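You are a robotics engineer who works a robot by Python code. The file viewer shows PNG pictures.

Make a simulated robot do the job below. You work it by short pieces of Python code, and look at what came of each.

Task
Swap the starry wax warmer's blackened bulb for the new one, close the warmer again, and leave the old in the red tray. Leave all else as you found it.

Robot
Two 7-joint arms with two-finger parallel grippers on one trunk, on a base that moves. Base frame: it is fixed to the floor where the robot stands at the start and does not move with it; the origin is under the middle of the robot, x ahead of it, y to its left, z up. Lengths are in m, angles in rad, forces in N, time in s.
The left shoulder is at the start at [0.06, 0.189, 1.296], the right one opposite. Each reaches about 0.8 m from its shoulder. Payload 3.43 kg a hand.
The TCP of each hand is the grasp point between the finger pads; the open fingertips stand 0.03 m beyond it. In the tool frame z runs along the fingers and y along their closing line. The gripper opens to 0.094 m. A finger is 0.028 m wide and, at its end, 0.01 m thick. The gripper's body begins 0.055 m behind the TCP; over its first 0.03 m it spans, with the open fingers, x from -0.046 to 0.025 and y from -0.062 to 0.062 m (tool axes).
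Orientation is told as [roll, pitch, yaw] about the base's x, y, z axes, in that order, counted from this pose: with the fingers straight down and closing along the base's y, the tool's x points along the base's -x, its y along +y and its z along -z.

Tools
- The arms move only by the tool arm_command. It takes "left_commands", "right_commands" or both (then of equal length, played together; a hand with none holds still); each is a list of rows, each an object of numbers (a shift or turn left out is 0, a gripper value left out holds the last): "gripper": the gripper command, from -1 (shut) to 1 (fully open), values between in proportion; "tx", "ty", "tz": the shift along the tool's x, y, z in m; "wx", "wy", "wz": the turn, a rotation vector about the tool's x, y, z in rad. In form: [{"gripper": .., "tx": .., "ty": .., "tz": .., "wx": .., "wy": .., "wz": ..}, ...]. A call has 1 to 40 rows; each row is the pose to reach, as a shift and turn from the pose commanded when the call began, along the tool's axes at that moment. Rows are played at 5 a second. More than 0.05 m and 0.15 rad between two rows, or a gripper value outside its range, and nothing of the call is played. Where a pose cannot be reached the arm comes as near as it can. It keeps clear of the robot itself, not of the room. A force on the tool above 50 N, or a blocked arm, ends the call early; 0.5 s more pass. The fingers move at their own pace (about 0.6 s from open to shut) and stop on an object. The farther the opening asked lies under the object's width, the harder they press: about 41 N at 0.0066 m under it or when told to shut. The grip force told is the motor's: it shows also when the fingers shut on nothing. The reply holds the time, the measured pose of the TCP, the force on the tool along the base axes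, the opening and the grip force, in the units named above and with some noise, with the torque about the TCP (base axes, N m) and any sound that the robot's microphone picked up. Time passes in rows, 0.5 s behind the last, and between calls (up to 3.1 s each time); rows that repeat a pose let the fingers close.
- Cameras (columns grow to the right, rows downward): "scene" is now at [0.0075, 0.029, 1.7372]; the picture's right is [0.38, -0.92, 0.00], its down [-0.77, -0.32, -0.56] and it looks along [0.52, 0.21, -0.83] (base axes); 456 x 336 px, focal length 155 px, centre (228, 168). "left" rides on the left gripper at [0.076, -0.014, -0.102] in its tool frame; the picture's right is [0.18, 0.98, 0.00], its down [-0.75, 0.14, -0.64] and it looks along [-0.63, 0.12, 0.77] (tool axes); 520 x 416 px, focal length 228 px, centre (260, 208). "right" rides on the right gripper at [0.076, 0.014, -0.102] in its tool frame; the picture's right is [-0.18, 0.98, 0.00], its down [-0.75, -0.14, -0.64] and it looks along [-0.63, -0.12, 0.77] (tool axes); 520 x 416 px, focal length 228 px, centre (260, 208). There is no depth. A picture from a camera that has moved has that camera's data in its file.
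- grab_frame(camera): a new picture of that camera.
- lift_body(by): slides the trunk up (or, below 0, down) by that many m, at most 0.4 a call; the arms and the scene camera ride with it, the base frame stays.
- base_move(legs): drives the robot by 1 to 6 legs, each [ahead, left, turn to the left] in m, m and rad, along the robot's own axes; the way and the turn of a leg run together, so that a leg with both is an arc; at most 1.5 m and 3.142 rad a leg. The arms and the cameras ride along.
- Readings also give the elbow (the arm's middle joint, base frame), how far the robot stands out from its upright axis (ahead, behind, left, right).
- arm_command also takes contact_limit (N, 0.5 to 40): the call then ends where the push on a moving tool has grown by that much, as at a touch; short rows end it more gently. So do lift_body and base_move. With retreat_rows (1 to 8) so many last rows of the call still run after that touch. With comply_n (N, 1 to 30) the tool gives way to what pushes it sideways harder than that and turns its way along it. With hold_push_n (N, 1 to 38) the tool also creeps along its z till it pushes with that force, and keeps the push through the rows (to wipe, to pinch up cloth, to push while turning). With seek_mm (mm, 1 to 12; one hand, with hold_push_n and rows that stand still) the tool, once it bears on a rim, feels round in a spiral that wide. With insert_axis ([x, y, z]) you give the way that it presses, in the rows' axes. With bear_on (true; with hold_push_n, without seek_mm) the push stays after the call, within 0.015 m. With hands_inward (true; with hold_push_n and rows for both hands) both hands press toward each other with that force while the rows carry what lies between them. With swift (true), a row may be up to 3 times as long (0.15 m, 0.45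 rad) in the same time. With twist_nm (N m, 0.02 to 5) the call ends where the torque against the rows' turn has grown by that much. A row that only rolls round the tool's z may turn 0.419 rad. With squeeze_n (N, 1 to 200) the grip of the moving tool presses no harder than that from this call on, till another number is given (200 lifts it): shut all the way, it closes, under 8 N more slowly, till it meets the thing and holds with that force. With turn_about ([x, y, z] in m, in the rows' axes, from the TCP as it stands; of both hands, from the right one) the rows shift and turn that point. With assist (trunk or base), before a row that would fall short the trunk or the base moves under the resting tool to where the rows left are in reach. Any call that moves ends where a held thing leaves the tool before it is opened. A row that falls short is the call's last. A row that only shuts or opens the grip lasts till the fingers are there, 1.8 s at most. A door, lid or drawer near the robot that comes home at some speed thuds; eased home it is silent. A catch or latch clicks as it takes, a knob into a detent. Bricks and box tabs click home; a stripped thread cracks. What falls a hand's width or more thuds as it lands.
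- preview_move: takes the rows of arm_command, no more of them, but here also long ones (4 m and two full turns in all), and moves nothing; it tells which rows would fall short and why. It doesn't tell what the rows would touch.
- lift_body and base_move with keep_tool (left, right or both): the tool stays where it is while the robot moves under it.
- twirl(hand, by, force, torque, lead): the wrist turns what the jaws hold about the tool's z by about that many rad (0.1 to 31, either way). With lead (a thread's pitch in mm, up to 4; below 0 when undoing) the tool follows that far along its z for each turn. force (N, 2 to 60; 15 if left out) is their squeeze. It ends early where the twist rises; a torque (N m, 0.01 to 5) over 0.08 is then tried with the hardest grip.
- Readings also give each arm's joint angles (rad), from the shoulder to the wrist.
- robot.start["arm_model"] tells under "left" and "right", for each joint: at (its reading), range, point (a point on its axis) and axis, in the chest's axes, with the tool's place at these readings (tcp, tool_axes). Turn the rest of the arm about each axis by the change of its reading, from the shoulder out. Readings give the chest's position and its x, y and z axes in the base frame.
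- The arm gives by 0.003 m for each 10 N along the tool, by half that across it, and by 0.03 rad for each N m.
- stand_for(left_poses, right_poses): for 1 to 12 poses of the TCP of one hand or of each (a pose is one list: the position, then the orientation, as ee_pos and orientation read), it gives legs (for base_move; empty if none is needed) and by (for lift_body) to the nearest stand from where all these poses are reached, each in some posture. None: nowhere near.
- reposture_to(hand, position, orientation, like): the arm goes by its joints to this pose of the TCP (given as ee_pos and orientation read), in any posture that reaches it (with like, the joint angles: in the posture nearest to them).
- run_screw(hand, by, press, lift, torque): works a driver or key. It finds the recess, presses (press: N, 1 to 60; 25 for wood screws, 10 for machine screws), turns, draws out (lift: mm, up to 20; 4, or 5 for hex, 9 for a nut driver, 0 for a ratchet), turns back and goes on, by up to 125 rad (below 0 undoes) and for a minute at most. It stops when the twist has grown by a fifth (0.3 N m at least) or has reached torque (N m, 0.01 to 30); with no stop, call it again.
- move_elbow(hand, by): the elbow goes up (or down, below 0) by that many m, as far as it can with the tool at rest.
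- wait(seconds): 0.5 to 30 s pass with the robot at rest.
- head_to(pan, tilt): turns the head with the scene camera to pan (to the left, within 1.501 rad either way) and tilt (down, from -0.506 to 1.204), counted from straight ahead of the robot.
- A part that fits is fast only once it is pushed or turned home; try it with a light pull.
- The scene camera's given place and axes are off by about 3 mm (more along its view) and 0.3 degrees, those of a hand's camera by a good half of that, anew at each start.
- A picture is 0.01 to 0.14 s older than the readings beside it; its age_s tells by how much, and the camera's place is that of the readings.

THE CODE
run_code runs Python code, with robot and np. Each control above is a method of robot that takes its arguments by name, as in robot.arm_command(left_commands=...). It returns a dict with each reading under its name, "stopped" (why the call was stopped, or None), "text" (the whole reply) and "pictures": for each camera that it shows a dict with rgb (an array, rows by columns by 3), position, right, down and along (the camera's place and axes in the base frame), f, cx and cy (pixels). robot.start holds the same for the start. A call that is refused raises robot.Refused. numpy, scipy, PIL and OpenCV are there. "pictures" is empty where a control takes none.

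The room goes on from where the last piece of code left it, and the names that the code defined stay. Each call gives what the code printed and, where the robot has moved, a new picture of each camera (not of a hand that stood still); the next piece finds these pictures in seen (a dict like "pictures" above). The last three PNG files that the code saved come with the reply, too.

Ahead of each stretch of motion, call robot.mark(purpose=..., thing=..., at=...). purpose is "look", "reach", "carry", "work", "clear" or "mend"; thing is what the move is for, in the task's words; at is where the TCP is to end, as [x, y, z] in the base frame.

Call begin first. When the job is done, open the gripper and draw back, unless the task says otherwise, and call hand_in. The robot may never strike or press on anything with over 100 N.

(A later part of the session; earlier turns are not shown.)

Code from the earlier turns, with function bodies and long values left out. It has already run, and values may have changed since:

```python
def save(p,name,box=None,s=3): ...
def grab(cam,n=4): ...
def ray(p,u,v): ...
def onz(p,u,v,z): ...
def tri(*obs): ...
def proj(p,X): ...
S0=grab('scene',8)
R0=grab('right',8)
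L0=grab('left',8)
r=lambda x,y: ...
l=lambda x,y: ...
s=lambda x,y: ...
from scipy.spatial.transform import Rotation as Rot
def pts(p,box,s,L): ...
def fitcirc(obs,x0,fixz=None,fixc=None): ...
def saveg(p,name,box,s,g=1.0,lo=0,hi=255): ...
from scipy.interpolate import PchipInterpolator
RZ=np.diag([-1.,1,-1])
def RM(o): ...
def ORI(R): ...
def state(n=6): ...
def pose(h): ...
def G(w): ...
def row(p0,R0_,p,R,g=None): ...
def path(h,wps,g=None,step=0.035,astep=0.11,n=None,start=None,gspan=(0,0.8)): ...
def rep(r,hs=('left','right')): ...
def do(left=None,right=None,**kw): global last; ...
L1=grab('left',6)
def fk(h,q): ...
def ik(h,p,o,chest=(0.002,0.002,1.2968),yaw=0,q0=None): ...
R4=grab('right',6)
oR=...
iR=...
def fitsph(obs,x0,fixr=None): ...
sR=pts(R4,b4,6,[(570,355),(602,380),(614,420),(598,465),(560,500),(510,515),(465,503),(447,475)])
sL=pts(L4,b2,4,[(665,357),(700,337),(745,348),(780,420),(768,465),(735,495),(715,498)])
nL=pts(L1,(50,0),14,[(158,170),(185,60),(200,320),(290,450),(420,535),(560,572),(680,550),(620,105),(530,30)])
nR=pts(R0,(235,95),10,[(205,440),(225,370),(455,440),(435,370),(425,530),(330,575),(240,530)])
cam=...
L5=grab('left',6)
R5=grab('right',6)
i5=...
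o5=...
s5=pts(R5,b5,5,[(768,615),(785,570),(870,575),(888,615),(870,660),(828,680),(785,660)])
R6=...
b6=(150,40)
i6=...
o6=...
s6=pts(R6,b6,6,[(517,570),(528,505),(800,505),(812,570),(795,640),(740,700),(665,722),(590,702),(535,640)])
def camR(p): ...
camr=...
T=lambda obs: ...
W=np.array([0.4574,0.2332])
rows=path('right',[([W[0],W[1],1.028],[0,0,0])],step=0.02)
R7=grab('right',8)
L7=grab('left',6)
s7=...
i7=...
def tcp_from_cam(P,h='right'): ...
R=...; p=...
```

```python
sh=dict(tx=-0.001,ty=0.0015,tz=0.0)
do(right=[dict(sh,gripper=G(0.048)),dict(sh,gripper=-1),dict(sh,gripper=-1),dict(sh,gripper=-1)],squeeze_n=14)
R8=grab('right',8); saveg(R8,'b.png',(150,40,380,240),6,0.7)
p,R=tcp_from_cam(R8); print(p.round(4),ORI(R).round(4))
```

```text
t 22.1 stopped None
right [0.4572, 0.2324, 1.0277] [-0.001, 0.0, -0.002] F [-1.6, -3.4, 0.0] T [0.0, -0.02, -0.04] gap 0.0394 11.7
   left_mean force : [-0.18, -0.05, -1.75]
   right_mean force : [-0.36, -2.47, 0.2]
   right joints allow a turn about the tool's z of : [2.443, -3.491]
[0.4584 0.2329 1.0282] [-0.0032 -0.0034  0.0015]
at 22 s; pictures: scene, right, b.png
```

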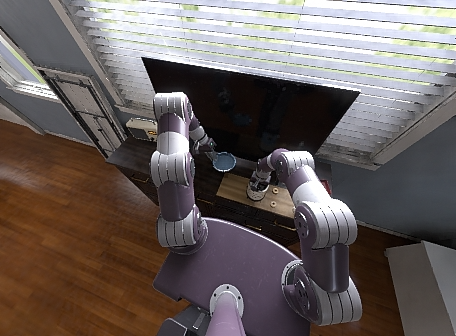

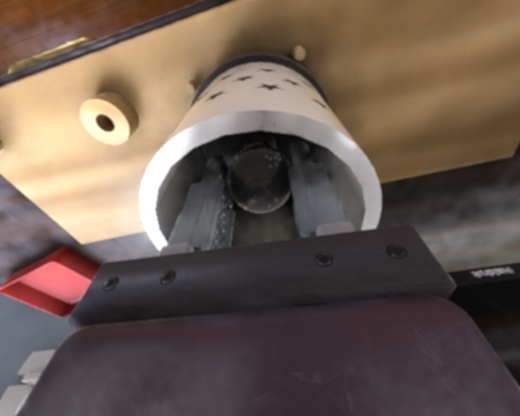

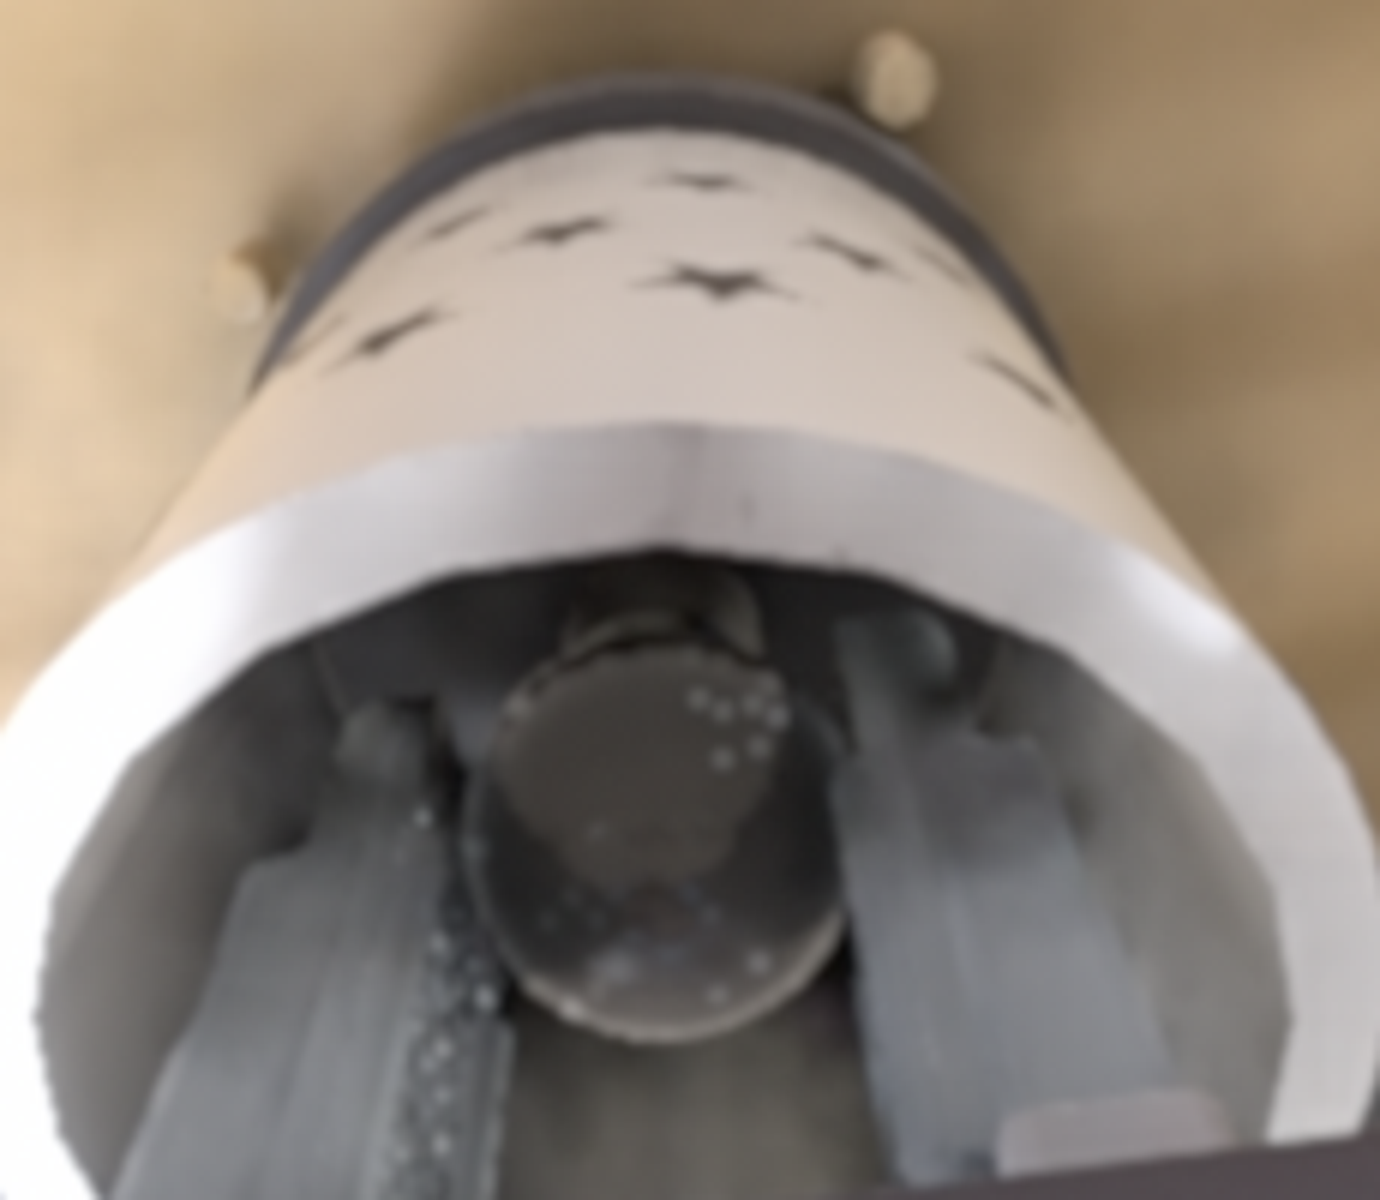

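```python
robot.mark(purpose='work',thing='the blackened bulb',at=[W[0],W[1],1.036])
rows=[dict(wz=-a,ty=-0.0003,tz=-a*0.0026/6.283) for a in (0.08,0.2,0.32,0.45)]
do(right=rows,twist_nm=0.45)
L9=grab('left',6)
R9=grab('right',8); saveg(R9,'b.png',(150,40,380,240),4,0.7)
a=np.concatenate([L7['rgb'][0:80,50:200],L9['rgb'][0:80,50:200]],0); save(dict(rgb=a),'a.png',None,6)
p,R=tcp_from_cam(R9); print(p.round(4),ORI(R).round(4))
```

```text
t 23.7 stopped None
right [0.458, 0.2311, 1.0284] [-0.001, 0.001, 0.448] F [-0.4, -3.4, 0.3] T [-0.01, -0.01, -0.05] gap 0.0394 11.8
   right joints allow a turn about the tool's z of : [2.967, -2.967]
[0.4575 0.2332 1.0278] [-0.0022  0.0006  0.4488]
at 24 s; pictures: scene, right, b.png, a.png
```

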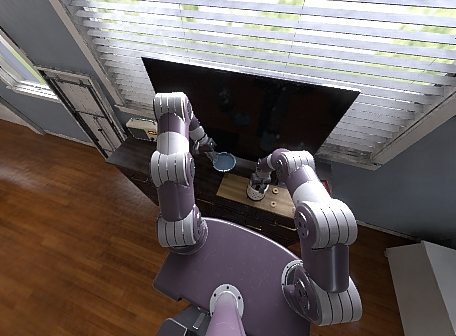

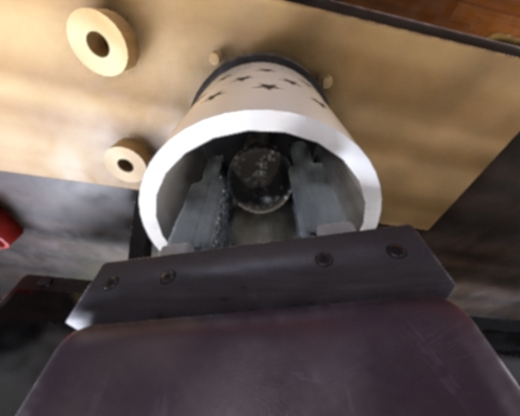

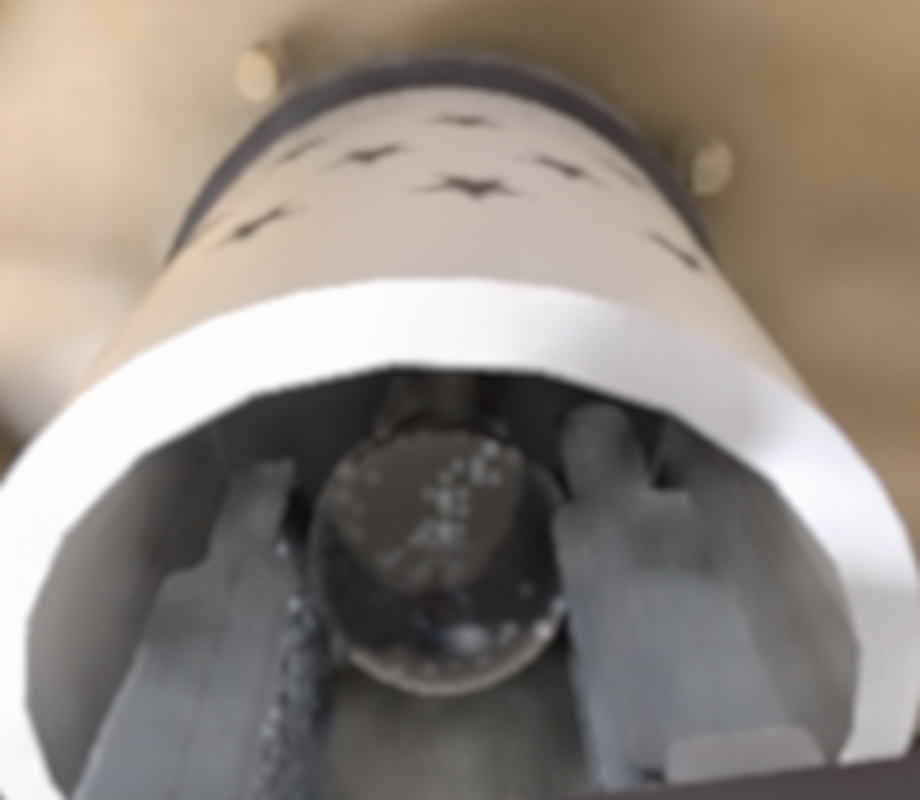

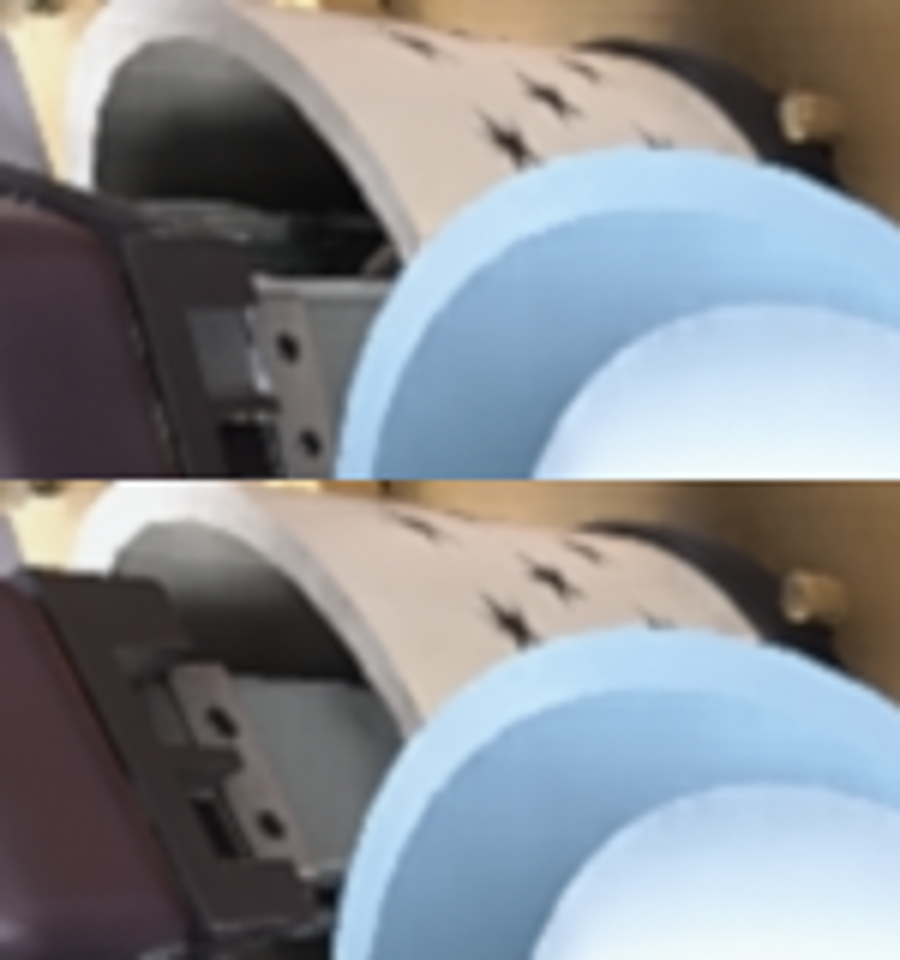

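```python
last=robot.twirl(hand='right',by=-22,force=14,lead=-2.6); rep(last); print(last['text'])
L10=grab('left',6)
R10=grab('right',8); saveg(R10,'b.png',(150,40,380,240),6,0.7)
a=np.concatenate([L7['rgb'][0:80,50:200],L10['rgb'][0:80,50:200]],0); save(dict(rgb=a),'a.png',None,6)
p,R=tcp_from_cam(R10); print(p.round(4),ORI(R).round(4))
```

```text
t 74.9 stopped it has come off its thread and is still held
left [0.4601, 0.5104, 1.1632] [-0.452, -0.004, -0.001] F [0.0, 0.1, -1.7] T [0.13, -0.04, -0.01] gap 0.0066 41.2
right [0.4606, 0.2337, 1.0415] [0.002, -0.012, 3.088] F [0.4, 0.3, -0.1] T [-0.02, 0.0, -0.03] gap 0.0394 11.5
   fingers rolled : -21.468
   strokes : 8
t: 74.9
left_ee_pos: [0.4601, 0.5104, 1.1632]
left_orientation: [-0.452, -0.004, -0.001]
left_wrist_force: [0.0, 0.1, -1.7]
left_wrist_torque: [0.13, -0.04, -0.01]
left_finger_gap: 0.0066
left_finger_force: 41.2
left_joint angles: [0.466, 0.78, 0.178, 1.581, 0.531, 0.887, -0.864]
left_elbow: [0.2939, 0.5172, 1.5526]
right_ee_pos: [0.4606, 0.2337, 1.0415]
right_orientation: [0.002, -0.012, 3.088]
right_wrist_force: [0.4, 0.3, -0.1]
right_wrist_torque: [-0.02, 0.0, -0.03]
right_finger_gap: 0.0394
right_finger_force: 11.5
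right_joint angles: [-0.483, 0.892, 0.545, 1.18, 0.009, 0.534, -2.613]
right_elbow: [0.3141, 0.1555, 1.4638]
trunk travel left (down, up): [-0.949, 0.041]
robot x, y, heading: [0.0006, 0.2075, -0.0]
stands out: [0.565, 0.23, 0.45, 0.276]
chest position: [0.0029, 0.2141, 1.3756]
chest axes: [[1.0, -0.0002, -0.0023], [0.0002, 1.0, -0.0014], [0.0023, 0.0014, 1.0]]
head pan, tilt: [0.394, 0.977]
fingers rolled: -21.468
strokes: 8
stopped: it has come off its thread and is still held
[0.46   0.2336 1.0406] [ 8.0000e-04 -1.3900e-02  3.0884e+00]
at 75 s; pictures: scene, right, b.png, a.png
```

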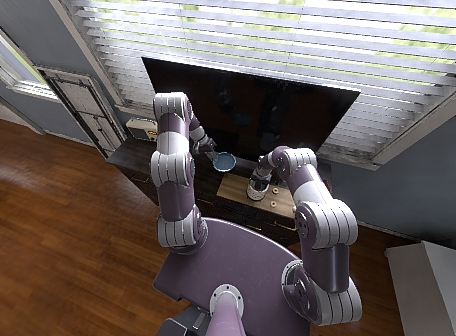

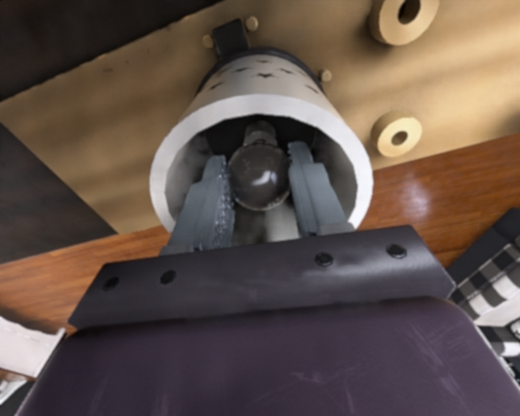

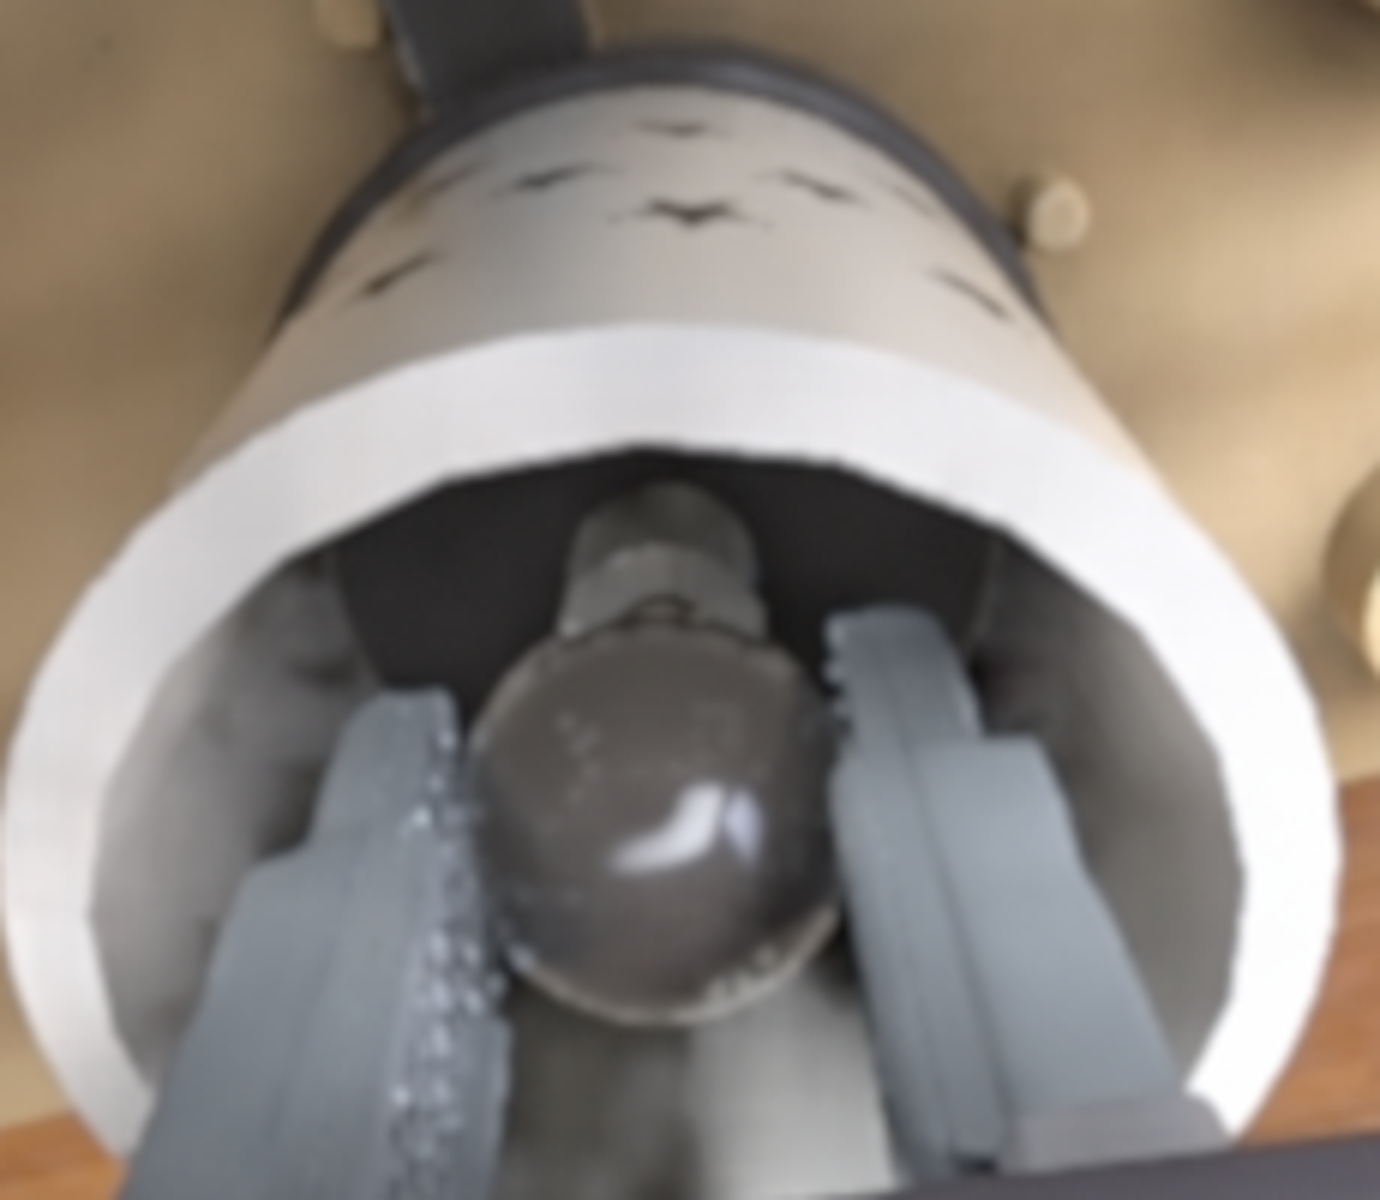

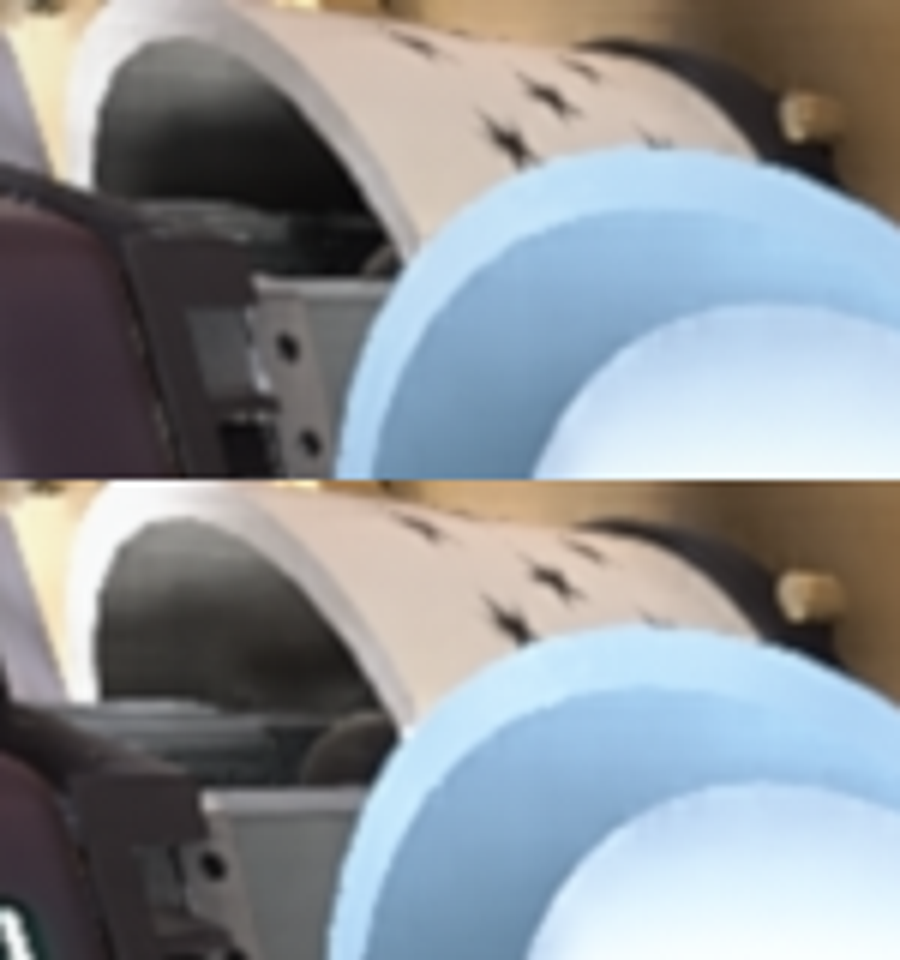

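```python
robot.mark(purpose='carry',thing='the blackened bulb',at=[0.63,-0.11,0.96])
do(right=[dict(tz=-0.005),dict(tz=-0.01),dict(tz=-0.015)],contact_limit=4)
if last['stopped'] is None:
    rows=path('right',[([W[0],W[1],1.145],[0,0,3.088])],step=0.035)
    do(right=rows)
L11=grab('left',8); save(L11,'a.png',(0,0,130,140),8)
R11=grab('right',8); saveg(R11,'b.png',(170,30,350,210),7,0.6)
S11=grab('scene',8); saveg(S11,'c.png',(230,140,350,240),10,0.7)
p,R=tcp_from_cam(R11); print(p.round(4),ORI(R).round(4))
```

```text
t 76.1 stopped None
right [0.46, 0.2326, 1.0563] [0.002, -0.012, 3.088] F [0.5, 0.0, -0.3] T [0.02, -0.02, 0.0] gap 0.0394 12.0
   right joints allow a turn about the tool's z of : [5.585, -0.349]
t 77.5 stopped None
right [0.4565, 0.2329, 1.1447] [-0.004, -0.001, 3.087] F [0.0, 0.1, 0.6] T [-0.02, -0.02, 0.05] gap 0.0394 11.7
   right joints allow a turn about the tool's z of : [5.585, -0.349]
[0.4566 0.2339 1.1448] [-0.0037 -0.0033  3.0877]
at 78 s; pictures: scene, right, a.png, b.png, c.png
```

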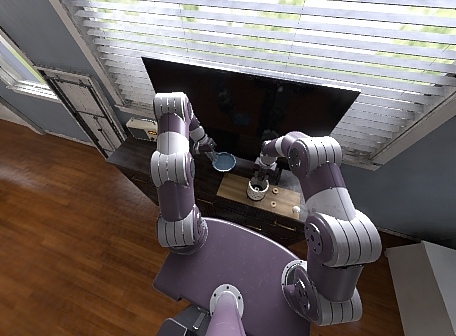

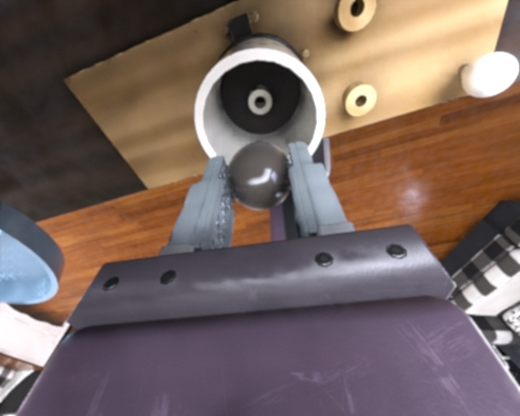

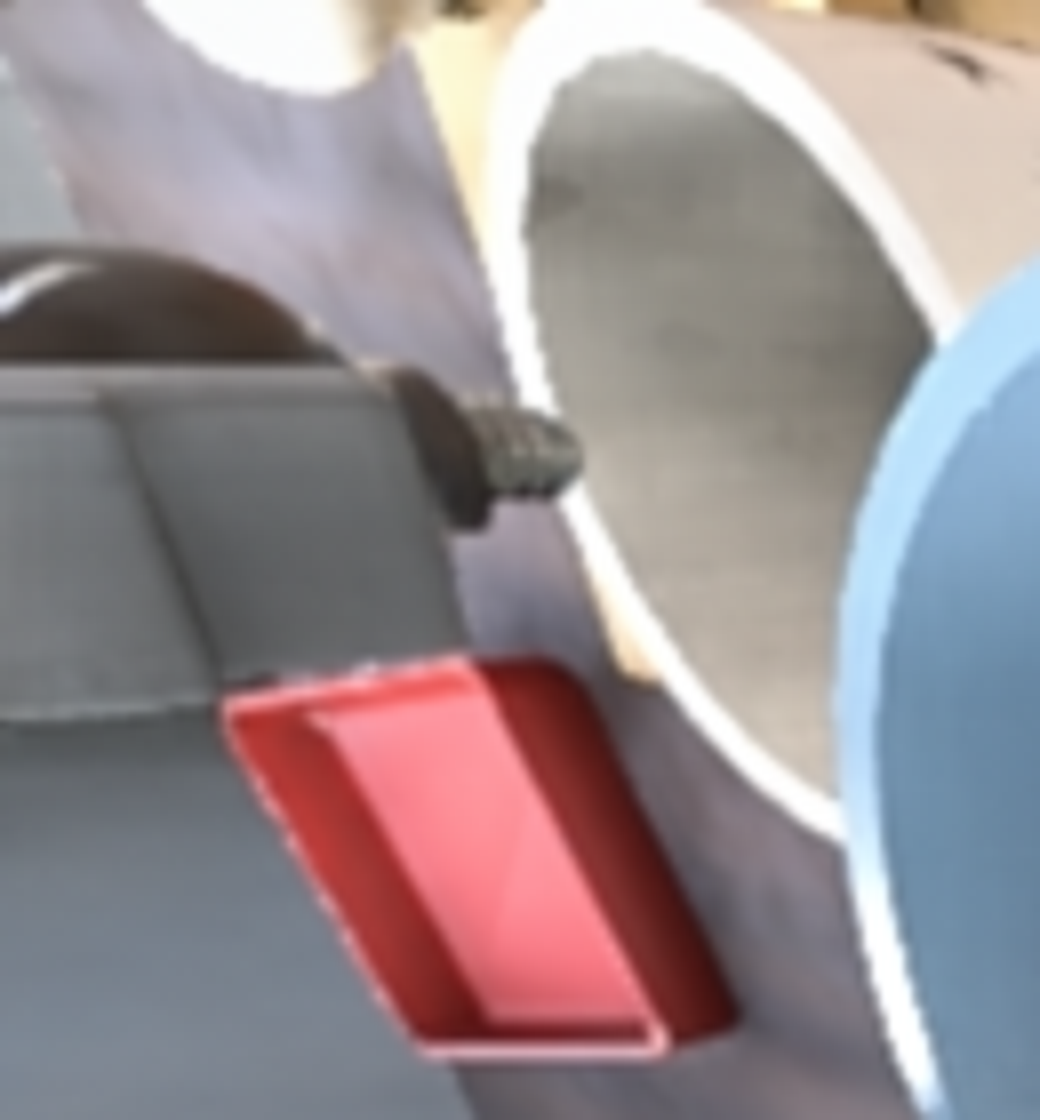

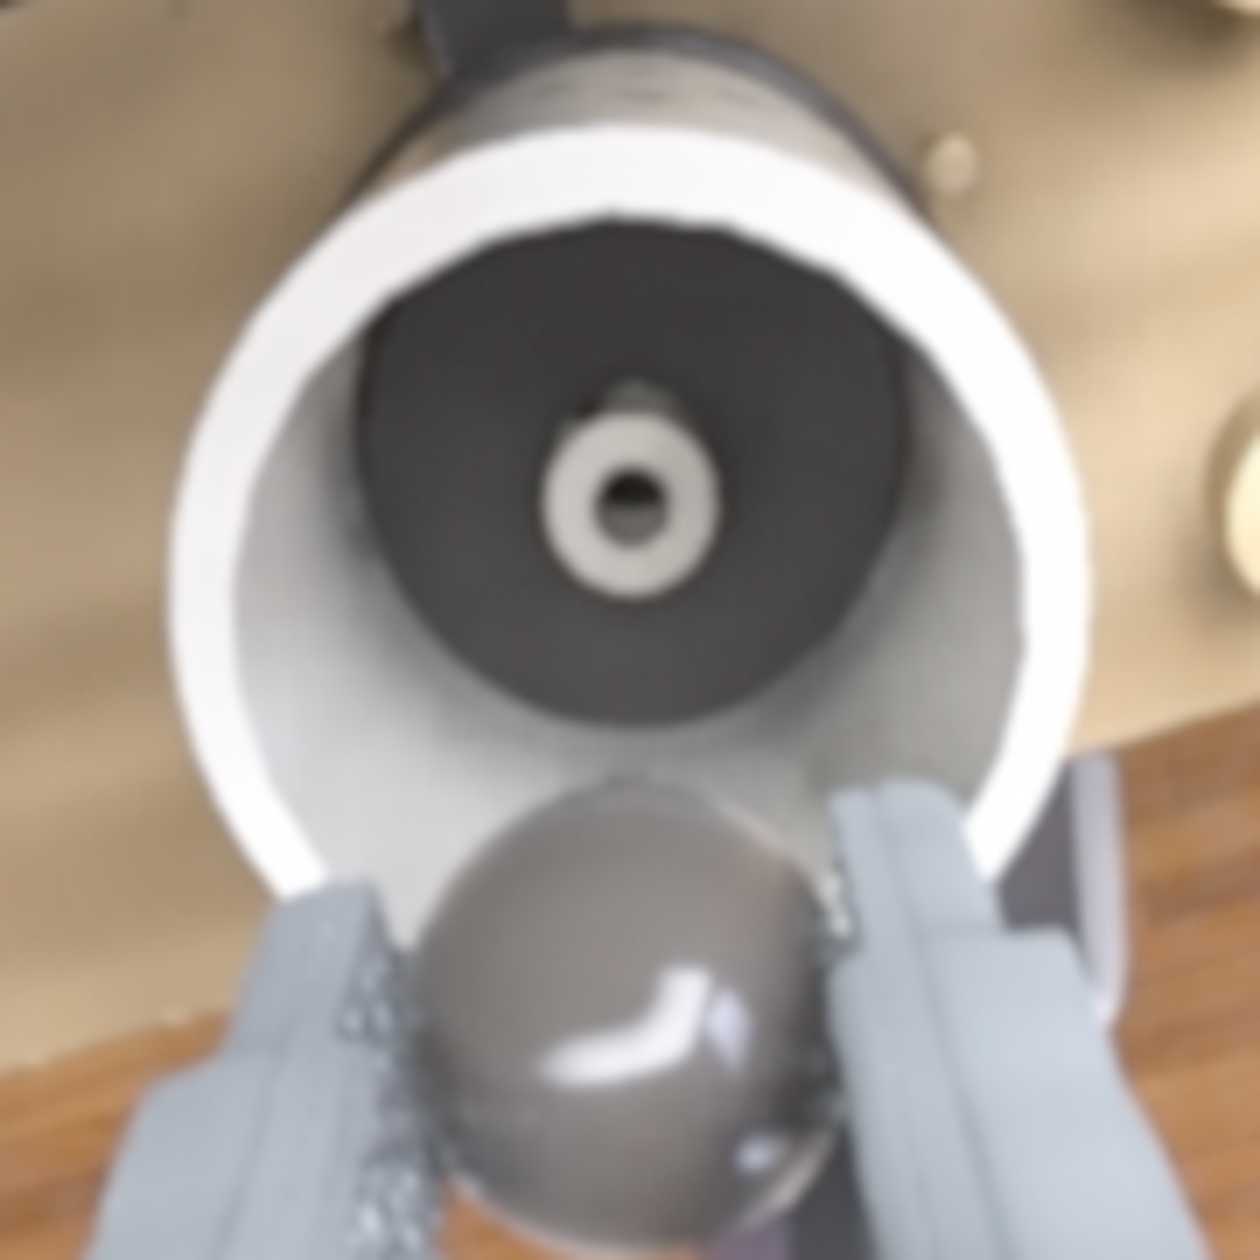

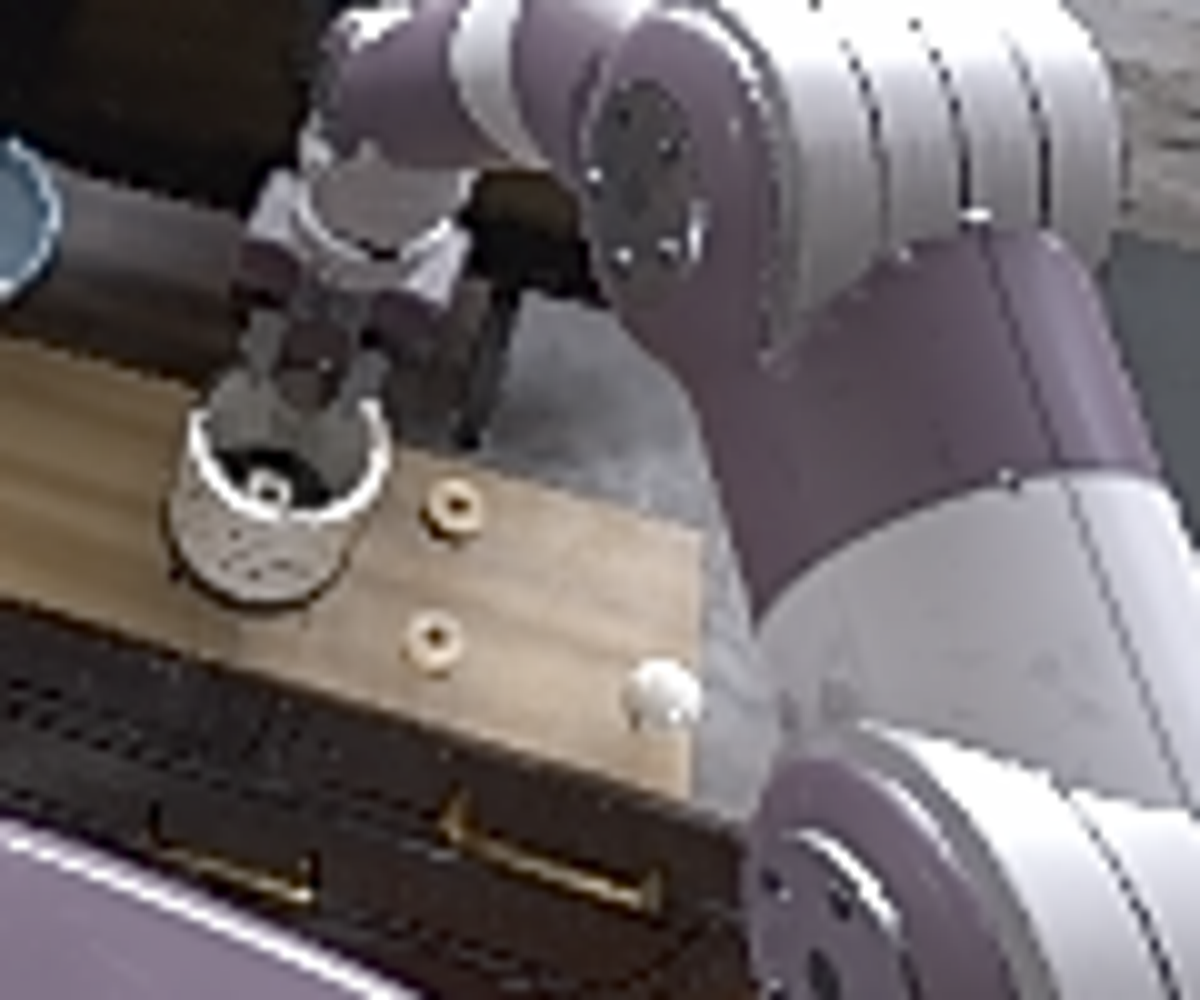

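```python
b11=(170,30)
i11=pts(R11,b11,7,[(233,605),(250,495),(305,383),(388,298),(490,241),(612,212),(728,224),(835,272),(930,355),(993,455),(1024,570),(1025,680),(1003,780),(245,710),(285,810)])
i10=pts(R10,b6,6,[(88,915),(105,795),(168,665),(287,557),(450,480),(650,441),(838,462),(1010,527),(1140,625),(1217,750),(1246,880),(1235,1010),(112,1030)])
print('rim',fitcirc(i11+i10+i7+i6,[.46,.23,1.05,.047]),fitcirc(i11,[.46,.23,1.05,.047],fixz=1.053),fitcirc(i10,[.46,.23,1.05,.047],fixz=1.053))
for z in (.965,.97,.975,.98): print('socket',z,onz(R11,170+632/7,30+507/7,z).round(4),fitcirc(pts(R11,b11,7,[(541,505),(721,505),(631,410),(631,600)]),[.46,.23,z,.01],fixz=z),fitcirc(pts(R11,b11,7,[(594,507),(670,507),(632,469),(632,547)]),[.46,.23,z,.01],fixz=z))
def ony(p,u,v,y):
    o,d=ray(p,u,v); return o+d*(y-o[1])/d[1]
for nm,(x,y) in dict(tipend=(586,458),capc=(540,452),cap_t=(510,405),cap_b=(535,500),collar_t=(400,368),collar_b=(470,530),globe_t=(70,243)).items(): print(nm,ony(L11,x/8,y/8,.2339).round(4))
for nm,(x,y) in dict(f1=(395,395),f2=(470,655)).items(): print(nm,ony(L11,x/8,y/8,.2339+.029).round(4))
save(R0,'a.png',(190,185,290,255),10)
save(L1,'b.png',(50,105,140,180),10)
save(R6,'c.png',(0,70,160,290),5)
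```

```text
rim (array([0.4598, 0.2329, 1.0497, 0.0492]), 0.0005) (array([0.4618, 0.2329, 1.05  , 0.0481]), 0.00031) (array([0.4614, 0.2328, 1.0364, 0.0482]), 0.00016)
socket 0.965 [0.458 0.234 0.965] (array([ 0.4578,  0.2342, -0.1285,  0.0149]), 6e-05) (array([0.4577, 0.234 , 0.965 , 0.0062]), 0.00011)
socket 0.97 [0.4593 0.2336 0.97  ] (array([ 0.4591,  0.2338, -0.1279,  0.0146]), 6e-05) (array([0.4591, 0.2337, 0.97  , 0.0061]), 0.00011)
socket 0.975 [0.4606 0.2333 0.975 ] (array([0.4604, 0.2335, 0.975 , 0.0144]), 6e-05) (array([0.4604, 0.2334, 0.975 , 0.006 ]), 0.00011)
socket 0.98 [0.4619 0.233  0.98  ] (array([0.4617, 0.2332, 0.9715, 0.0141]), 6e-05) (array([0.4617, 0.233 , 0.98  , 0.0059]), 0.00011)
tipend [0.456  0.2339 1.0769]
capc [0.4552 0.2339 1.0827]
cap_t [0.4498 0.2339 1.0847]
cap_b [0.4607 0.2339 1.0852]
collar_t [0.4458 0.2339 1.0964]
collar_b [0.4639 0.2339 1.0945]
globe_t [0.4344 0.2339 1.1253]
f1 [0.4426 0.2629 1.1133]
f2 [0.4697 0.2629 1.1147]
at 78 s; pictures: a.png, b.png, c.png
```

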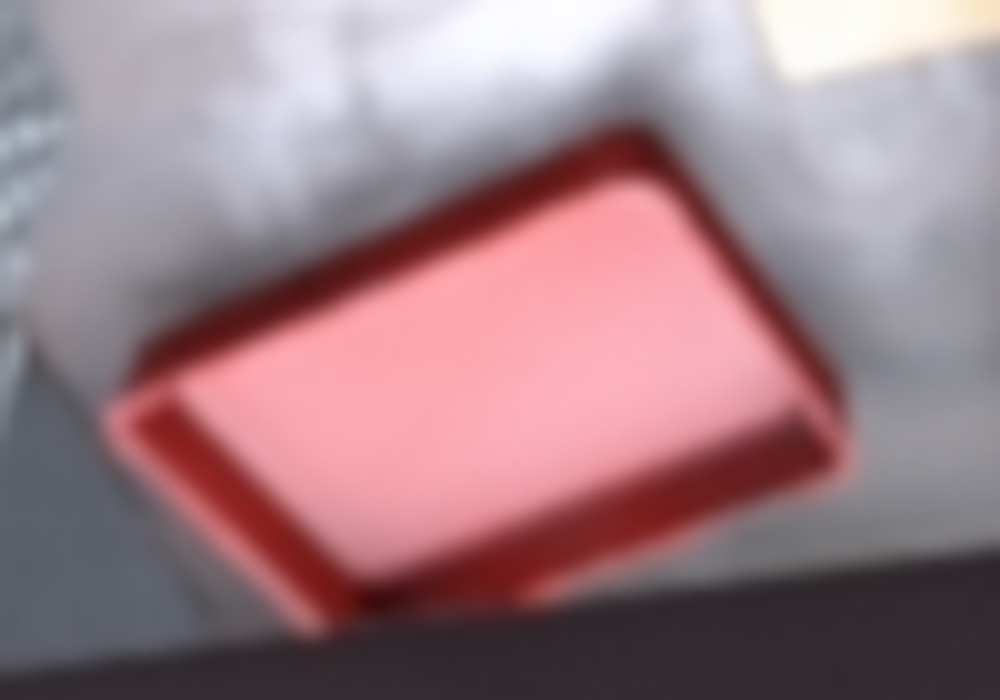

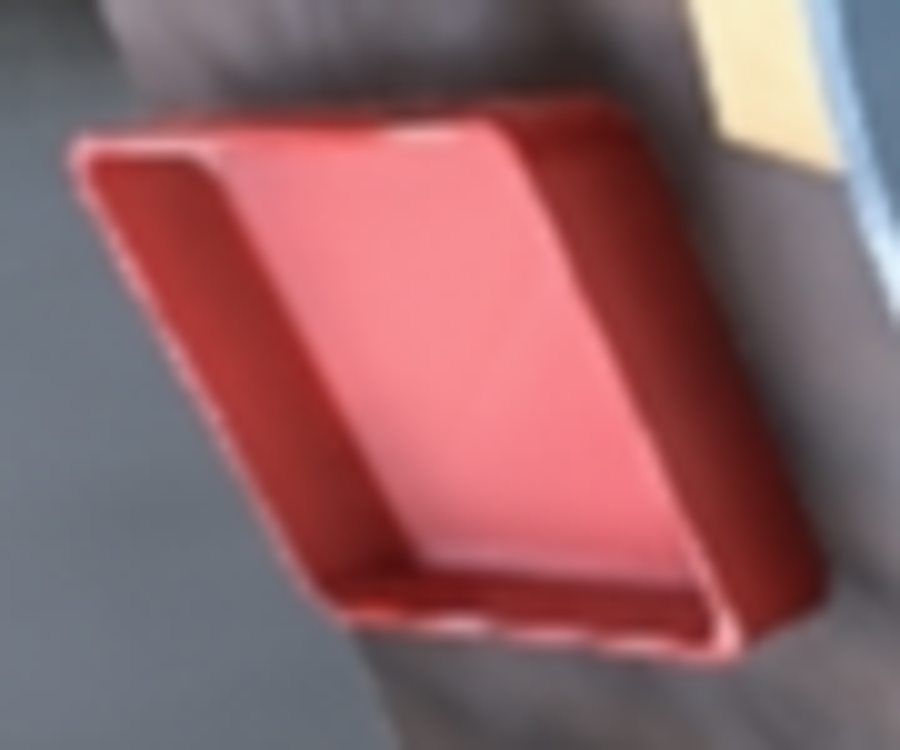

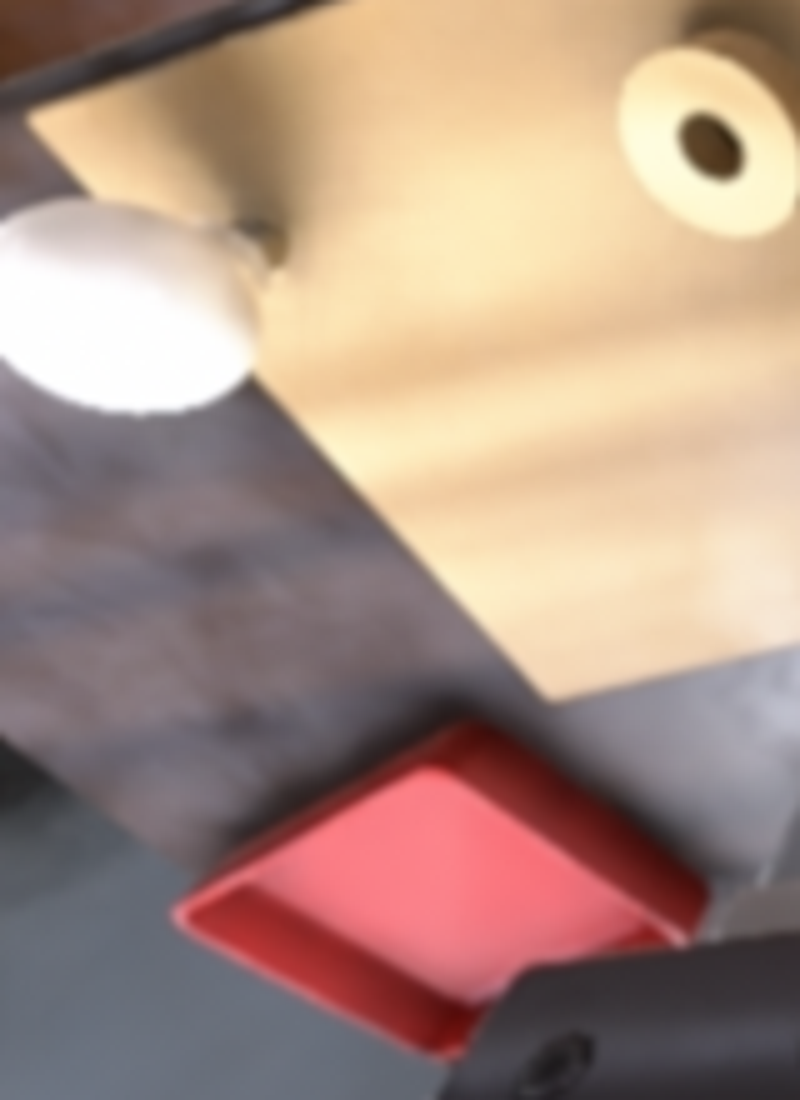

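```python
W=np.array([0.4597,0.2329])
r=lambda x,y:(R0,190+x/10,185+y/10); l=lambda x,y:(L1,50+x/10,105+y/10); r6=lambda x,y:(R6,x/5,70+y/5); l11=lambda x,y:(L11,x/8,y/8)
print('FL',tri(r(648,170),l(492,122),r6(428,762),l11(468,660)))
print('FR',tri(r(103,415),l(68,145),r6(172,915),l11(220,705)))
print('BL',tri(r(857,465),l(742,658),r6(690,942),l11(668,1052)))
print('BR',tri(r(350,675),l(320,612),r6(443,1062),l11(420,1052)))
print('floor BR',tri(r(360,583),l(420,568),r6(475,1005),l11(487,1020)))
print('bottom FL',tri(r(637,120),l(615,97),r6(475,715),l11(565,660)))
print('bottom BL',tri(r(845,405),l(835,600),r6(712,890),l11(745,1025)))
n6=pts(R6,(0,70),5,[(20,212),(80,198),(140,205),(258,325),(245,378),(200,404),(140,414),(70,402),(10,365)])
print(fitsph(nL+nR+n6,[.43,0,.97,.02]))
save(R11,'a.png',(440,35,520,115),10)
print('TV corner',tri((L1,313/2.5,466/2.5),(L0,90/2.5,570/2.5),(L5,247/3,430/3),(R5,120+445/5,20+1045/5)))
print('TV top',tri((S0,925/3,165/3),(S11,361,91)))
```

```text
FL (array([ 0.5691, -0.0596,  0.9477]), [0.0012, 0.0018, 0.0018, 0.0004])
FR (array([ 0.6191, -0.2007,  0.9452]), [0.0007, 0.0018, 0.0011, 0.0009])
BL (array([ 0.6678, -0.0284,  0.9458]), [0.0009, 0.0026, 0.0023, 0.0004])
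BR (array([ 0.7184, -0.1689,  0.9455]), [0.0014, 0.0007, 0.0009, 0.0021])
floor BR (array([ 0.7132, -0.1666,  0.9223]), [0.0018, 0.0025, 0.0017, 0.0027])
bottom FL (array([ 0.5728, -0.0635,  0.9213]), [0.0006, 0.0008, 0.0014, 0.0002])
bottom BL (array([ 0.6675, -0.0305,  0.9215]), [0.0018, 0.0016, 0.0021, 0.0008])
(array([ 0.4258, -0.0079,  0.9712,  0.0209]), 0.00111)
TV corner (array([0.6783, 0.0047, 0.974 ]), [0.0005, 0.0003, 0.0009, 0.0012])
TV top (array([0.6751, 0.0114, 1.5164]), [0.0007, 0.0007])
at 78 s; pictures: a.png
```

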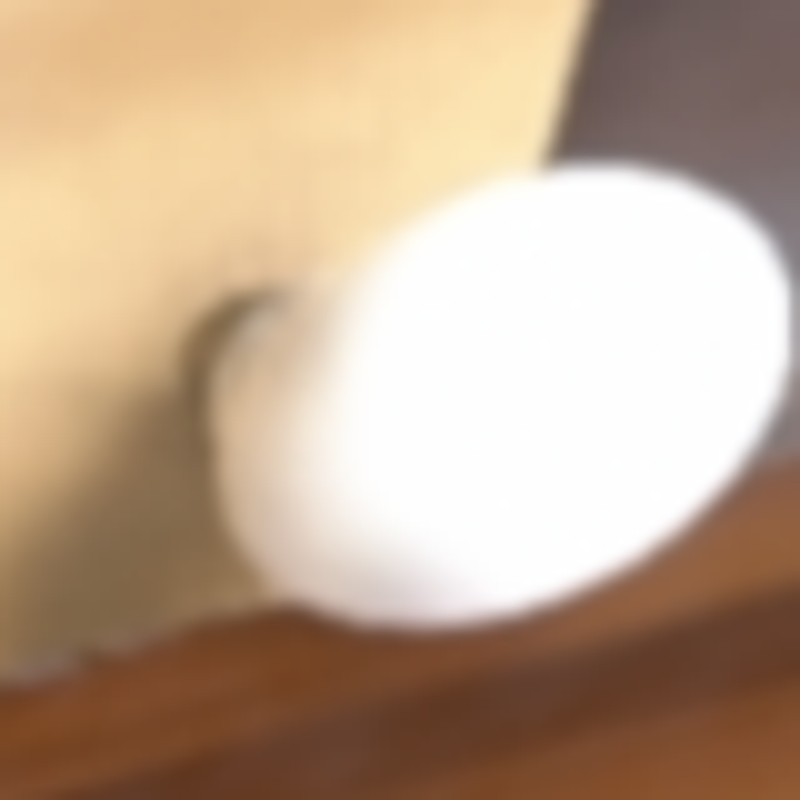

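```python
ch=np.array([0.003,0.2143,1.376]); sh_r=ch[:2]+[0.0587,-0.19]
def Rplane(p,tl,rel):
    psi=np.arctan2(p[1]-sh_r[1],p[0]-sh_r[0])
    return Rot.from_euler('ZYZ',[psi,-tl,rel]).as_matrix()@RZ
def box(x,y,z,n=12): return np.array(np.meshgrid(np.linspace(*x,n),np.linspace(*y,n),np.linspace(*z,3*n))).reshape(3,-1).T
def handpts(gap):
    h=gap/2
    return dict(f=np.vstack([box((-.014,.014),(s*h,s*(h+.01)),(0,.03)) for s in (1,-1)]+[box((-.014,.014),(s*h,s*(h+.015)),(-.055,0.003)) for s in (1,-1)]),b=box((-.046,.025),(-.062,.062),(-.085,-.055),20))
TC=np.array([0.6436,-0.1144]); ua=np.array([0.948,0.318]); ub=np.array([0.318,-0.948])
def clear(p,R,gap):
    out={}
    for k,v in handpts(gap).items():
        X=p+v@R.T; a=np.abs((X[:,:2]-TC)@ua); b=np.abs((X[:,:2]-TC)@ub)
        d=np.abs(np.maximum(a-0.051,b-0.074)); dw=np.hypot(d,np.maximum(0,X[:,2]-0.947))
        out[k]=(round(X[:,2].min(),4),round(dw.min(),4))
    return out
for tl in (0.8,0.87,0.93):
  for gz in (0.955,0.947):
    g=np.array([0.638,-0.099,gz]); R=Rplane(g,tl,2.88); p=g-R[:,2]*0.021
    print(tl,gz,p.round(4),clear(p,R,0.056),'tip',(p+R[:,2]*0.066).round(3))
tl=0.88; g=np.array([0.638,-0.099,0.947]); Rt=Rplane(g,tl,2.88); pt=g-Rt[:,2]*0.021
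q,e=ik('right',pt,Rt,ch,q0=[0.2,1.2,0.5,1,0,-0.3,-2.88]); print(q,e,fk('right',q)[2]+ch)
p0,R0_=pose('right')
f=PchipInterpolator([0,.3,.72,1],np.array([p0,[0.48,0.11,1.14],[0.56,-0.045,1.085],pt+[0,0,0.035]]))
n=15; v=np.minimum(1,np.minimum(np.arange(1,n+1),np.arange(n,0,-1))/3.); u=np.clip(np.cumsum(v)/v.sum(),0,1)
ft=PchipInterpolator([0,.3,.72,1],[0,0.15,0.66,tl])
rows_t=[row(p0,R0_,f(x),Rplane(f(x),float(ft(x)),2.605+(2.88-2.605)*x)) for x in u]
print(robot.preview_move(right_commands=rows_t+[row(p0,R0_,pt,Rt)])['text'])
A=np.array([[r[k] for k in ('tx','ty','tz','wx','wy','wz')] for r in rows_t]);D=np.diff(A,axis=0);print(np.linalg.norm(D[:,:3],axis=1).max(),np.linalg.norm(D[:,3:],axis=1).max())
```

```text
0.8 0.955 [ 0.6233 -0.0958  0.9696] {'f': (np.float64(0.932), np.float64(0.0059)), 'b': (np.float64(0.9646), np.float64(0.0326))} tip [ 0.67  -0.106  0.924]
0.8 0.947 [ 0.6233 -0.0958  0.9616] {'f': (np.float64(0.924), np.float64(0.0007)), 'b': (np.float64(0.9566), np.float64(0.0252))} tip [ 0.67  -0.106  0.916]
0.87 0.955 [ 0.6223 -0.0956  0.9685] {'f': (np.float64(0.9313), np.float64(0.0046)), 'b': (np.float64(0.9578), np.float64(0.0276))} tip [ 0.672 -0.106  0.926]
0.87 0.947 [ 0.6223 -0.0956  0.9605] {'f': (np.float64(0.9233), np.float64(0.0001)), 'b': (np.float64(0.9498), np.float64(0.0204))} tip [ 0.672 -0.106  0.918]
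0.93 0.955 [ 0.6215 -0.0955  0.9676] {'f': (np.float64(0.9309), np.float64(0.0034)), 'b': (np.float64(0.952), np.float64(0.0232))} tip [ 0.673 -0.107  0.928]
0.93 0.947 [ 0.6215 -0.0955  0.9596] {'f': (np.float64(0.9229), np.float64(0.0001)), 'b': (np.float64(0.944), np.float64(0.0162))} tip [ 0.673 -0.107  0.92 ]
[ 0.21  1.33  0.53  0.96  0.   -0.56 -2.88] 0.001 [[ 0.0617      0.0243      1.2763    ]
 [ 0.06159718  0.02419304  1.37629999]
 [ 0.21233075 -0.00794249  1.41428112]
 [ 0.35158255 -0.03759272  1.33592302]
 [ 0.41063017 -0.05002019  1.26480737]
 [ 0.46770101 -0.06199667  1.09035387]
 [ 0.52061348 -0.07319178  1.04591335]]
every row is in reach
0.03608759401439757 0.11853870230293681
at 78 s; pictures: scene
```

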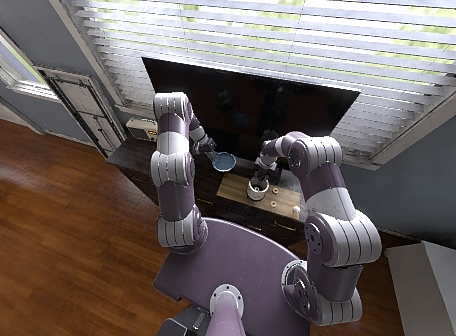

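```python
robot.mark(purpose='carry',thing='the blackened bulb',at=(pt+[0,0,0.005]).tolist())
do(right=rows_t); print(last['right_joint angles'])
L12=grab('left',8); save(L12,'a.png',(0,40,130,160),8)
R12=grab('right',8); save(R12,'b.png',(100,0,420,240),4)
p,R=tcp_from_cam(R12); print(p.round(4),ORI(R).round(4),pt,ORI(Rt))
```

```text
t 82.0 stopped None
right [0.6246, -0.0953, 0.9969] [-0.304, 0.846, 2.534] F [0.0, -0.4, -1.0] T [-0.01, 0.05, 0.02] gap 0.0394 12.2
   right joints allow a turn about the tool's z of : [5.934, -0.175]
[0.202, 1.012, 1.236, 0.304, 0.016, -0.298, -2.892]
[ 0.6249 -0.0939  0.9985] [-0.3052  0.8432  2.5343] [ 0.62217268 -0.09561373  0.96038017] [-0.30319691  0.83981228  2.53302569]
at 82 s; pictures: scene, right, a.png, b.png
```

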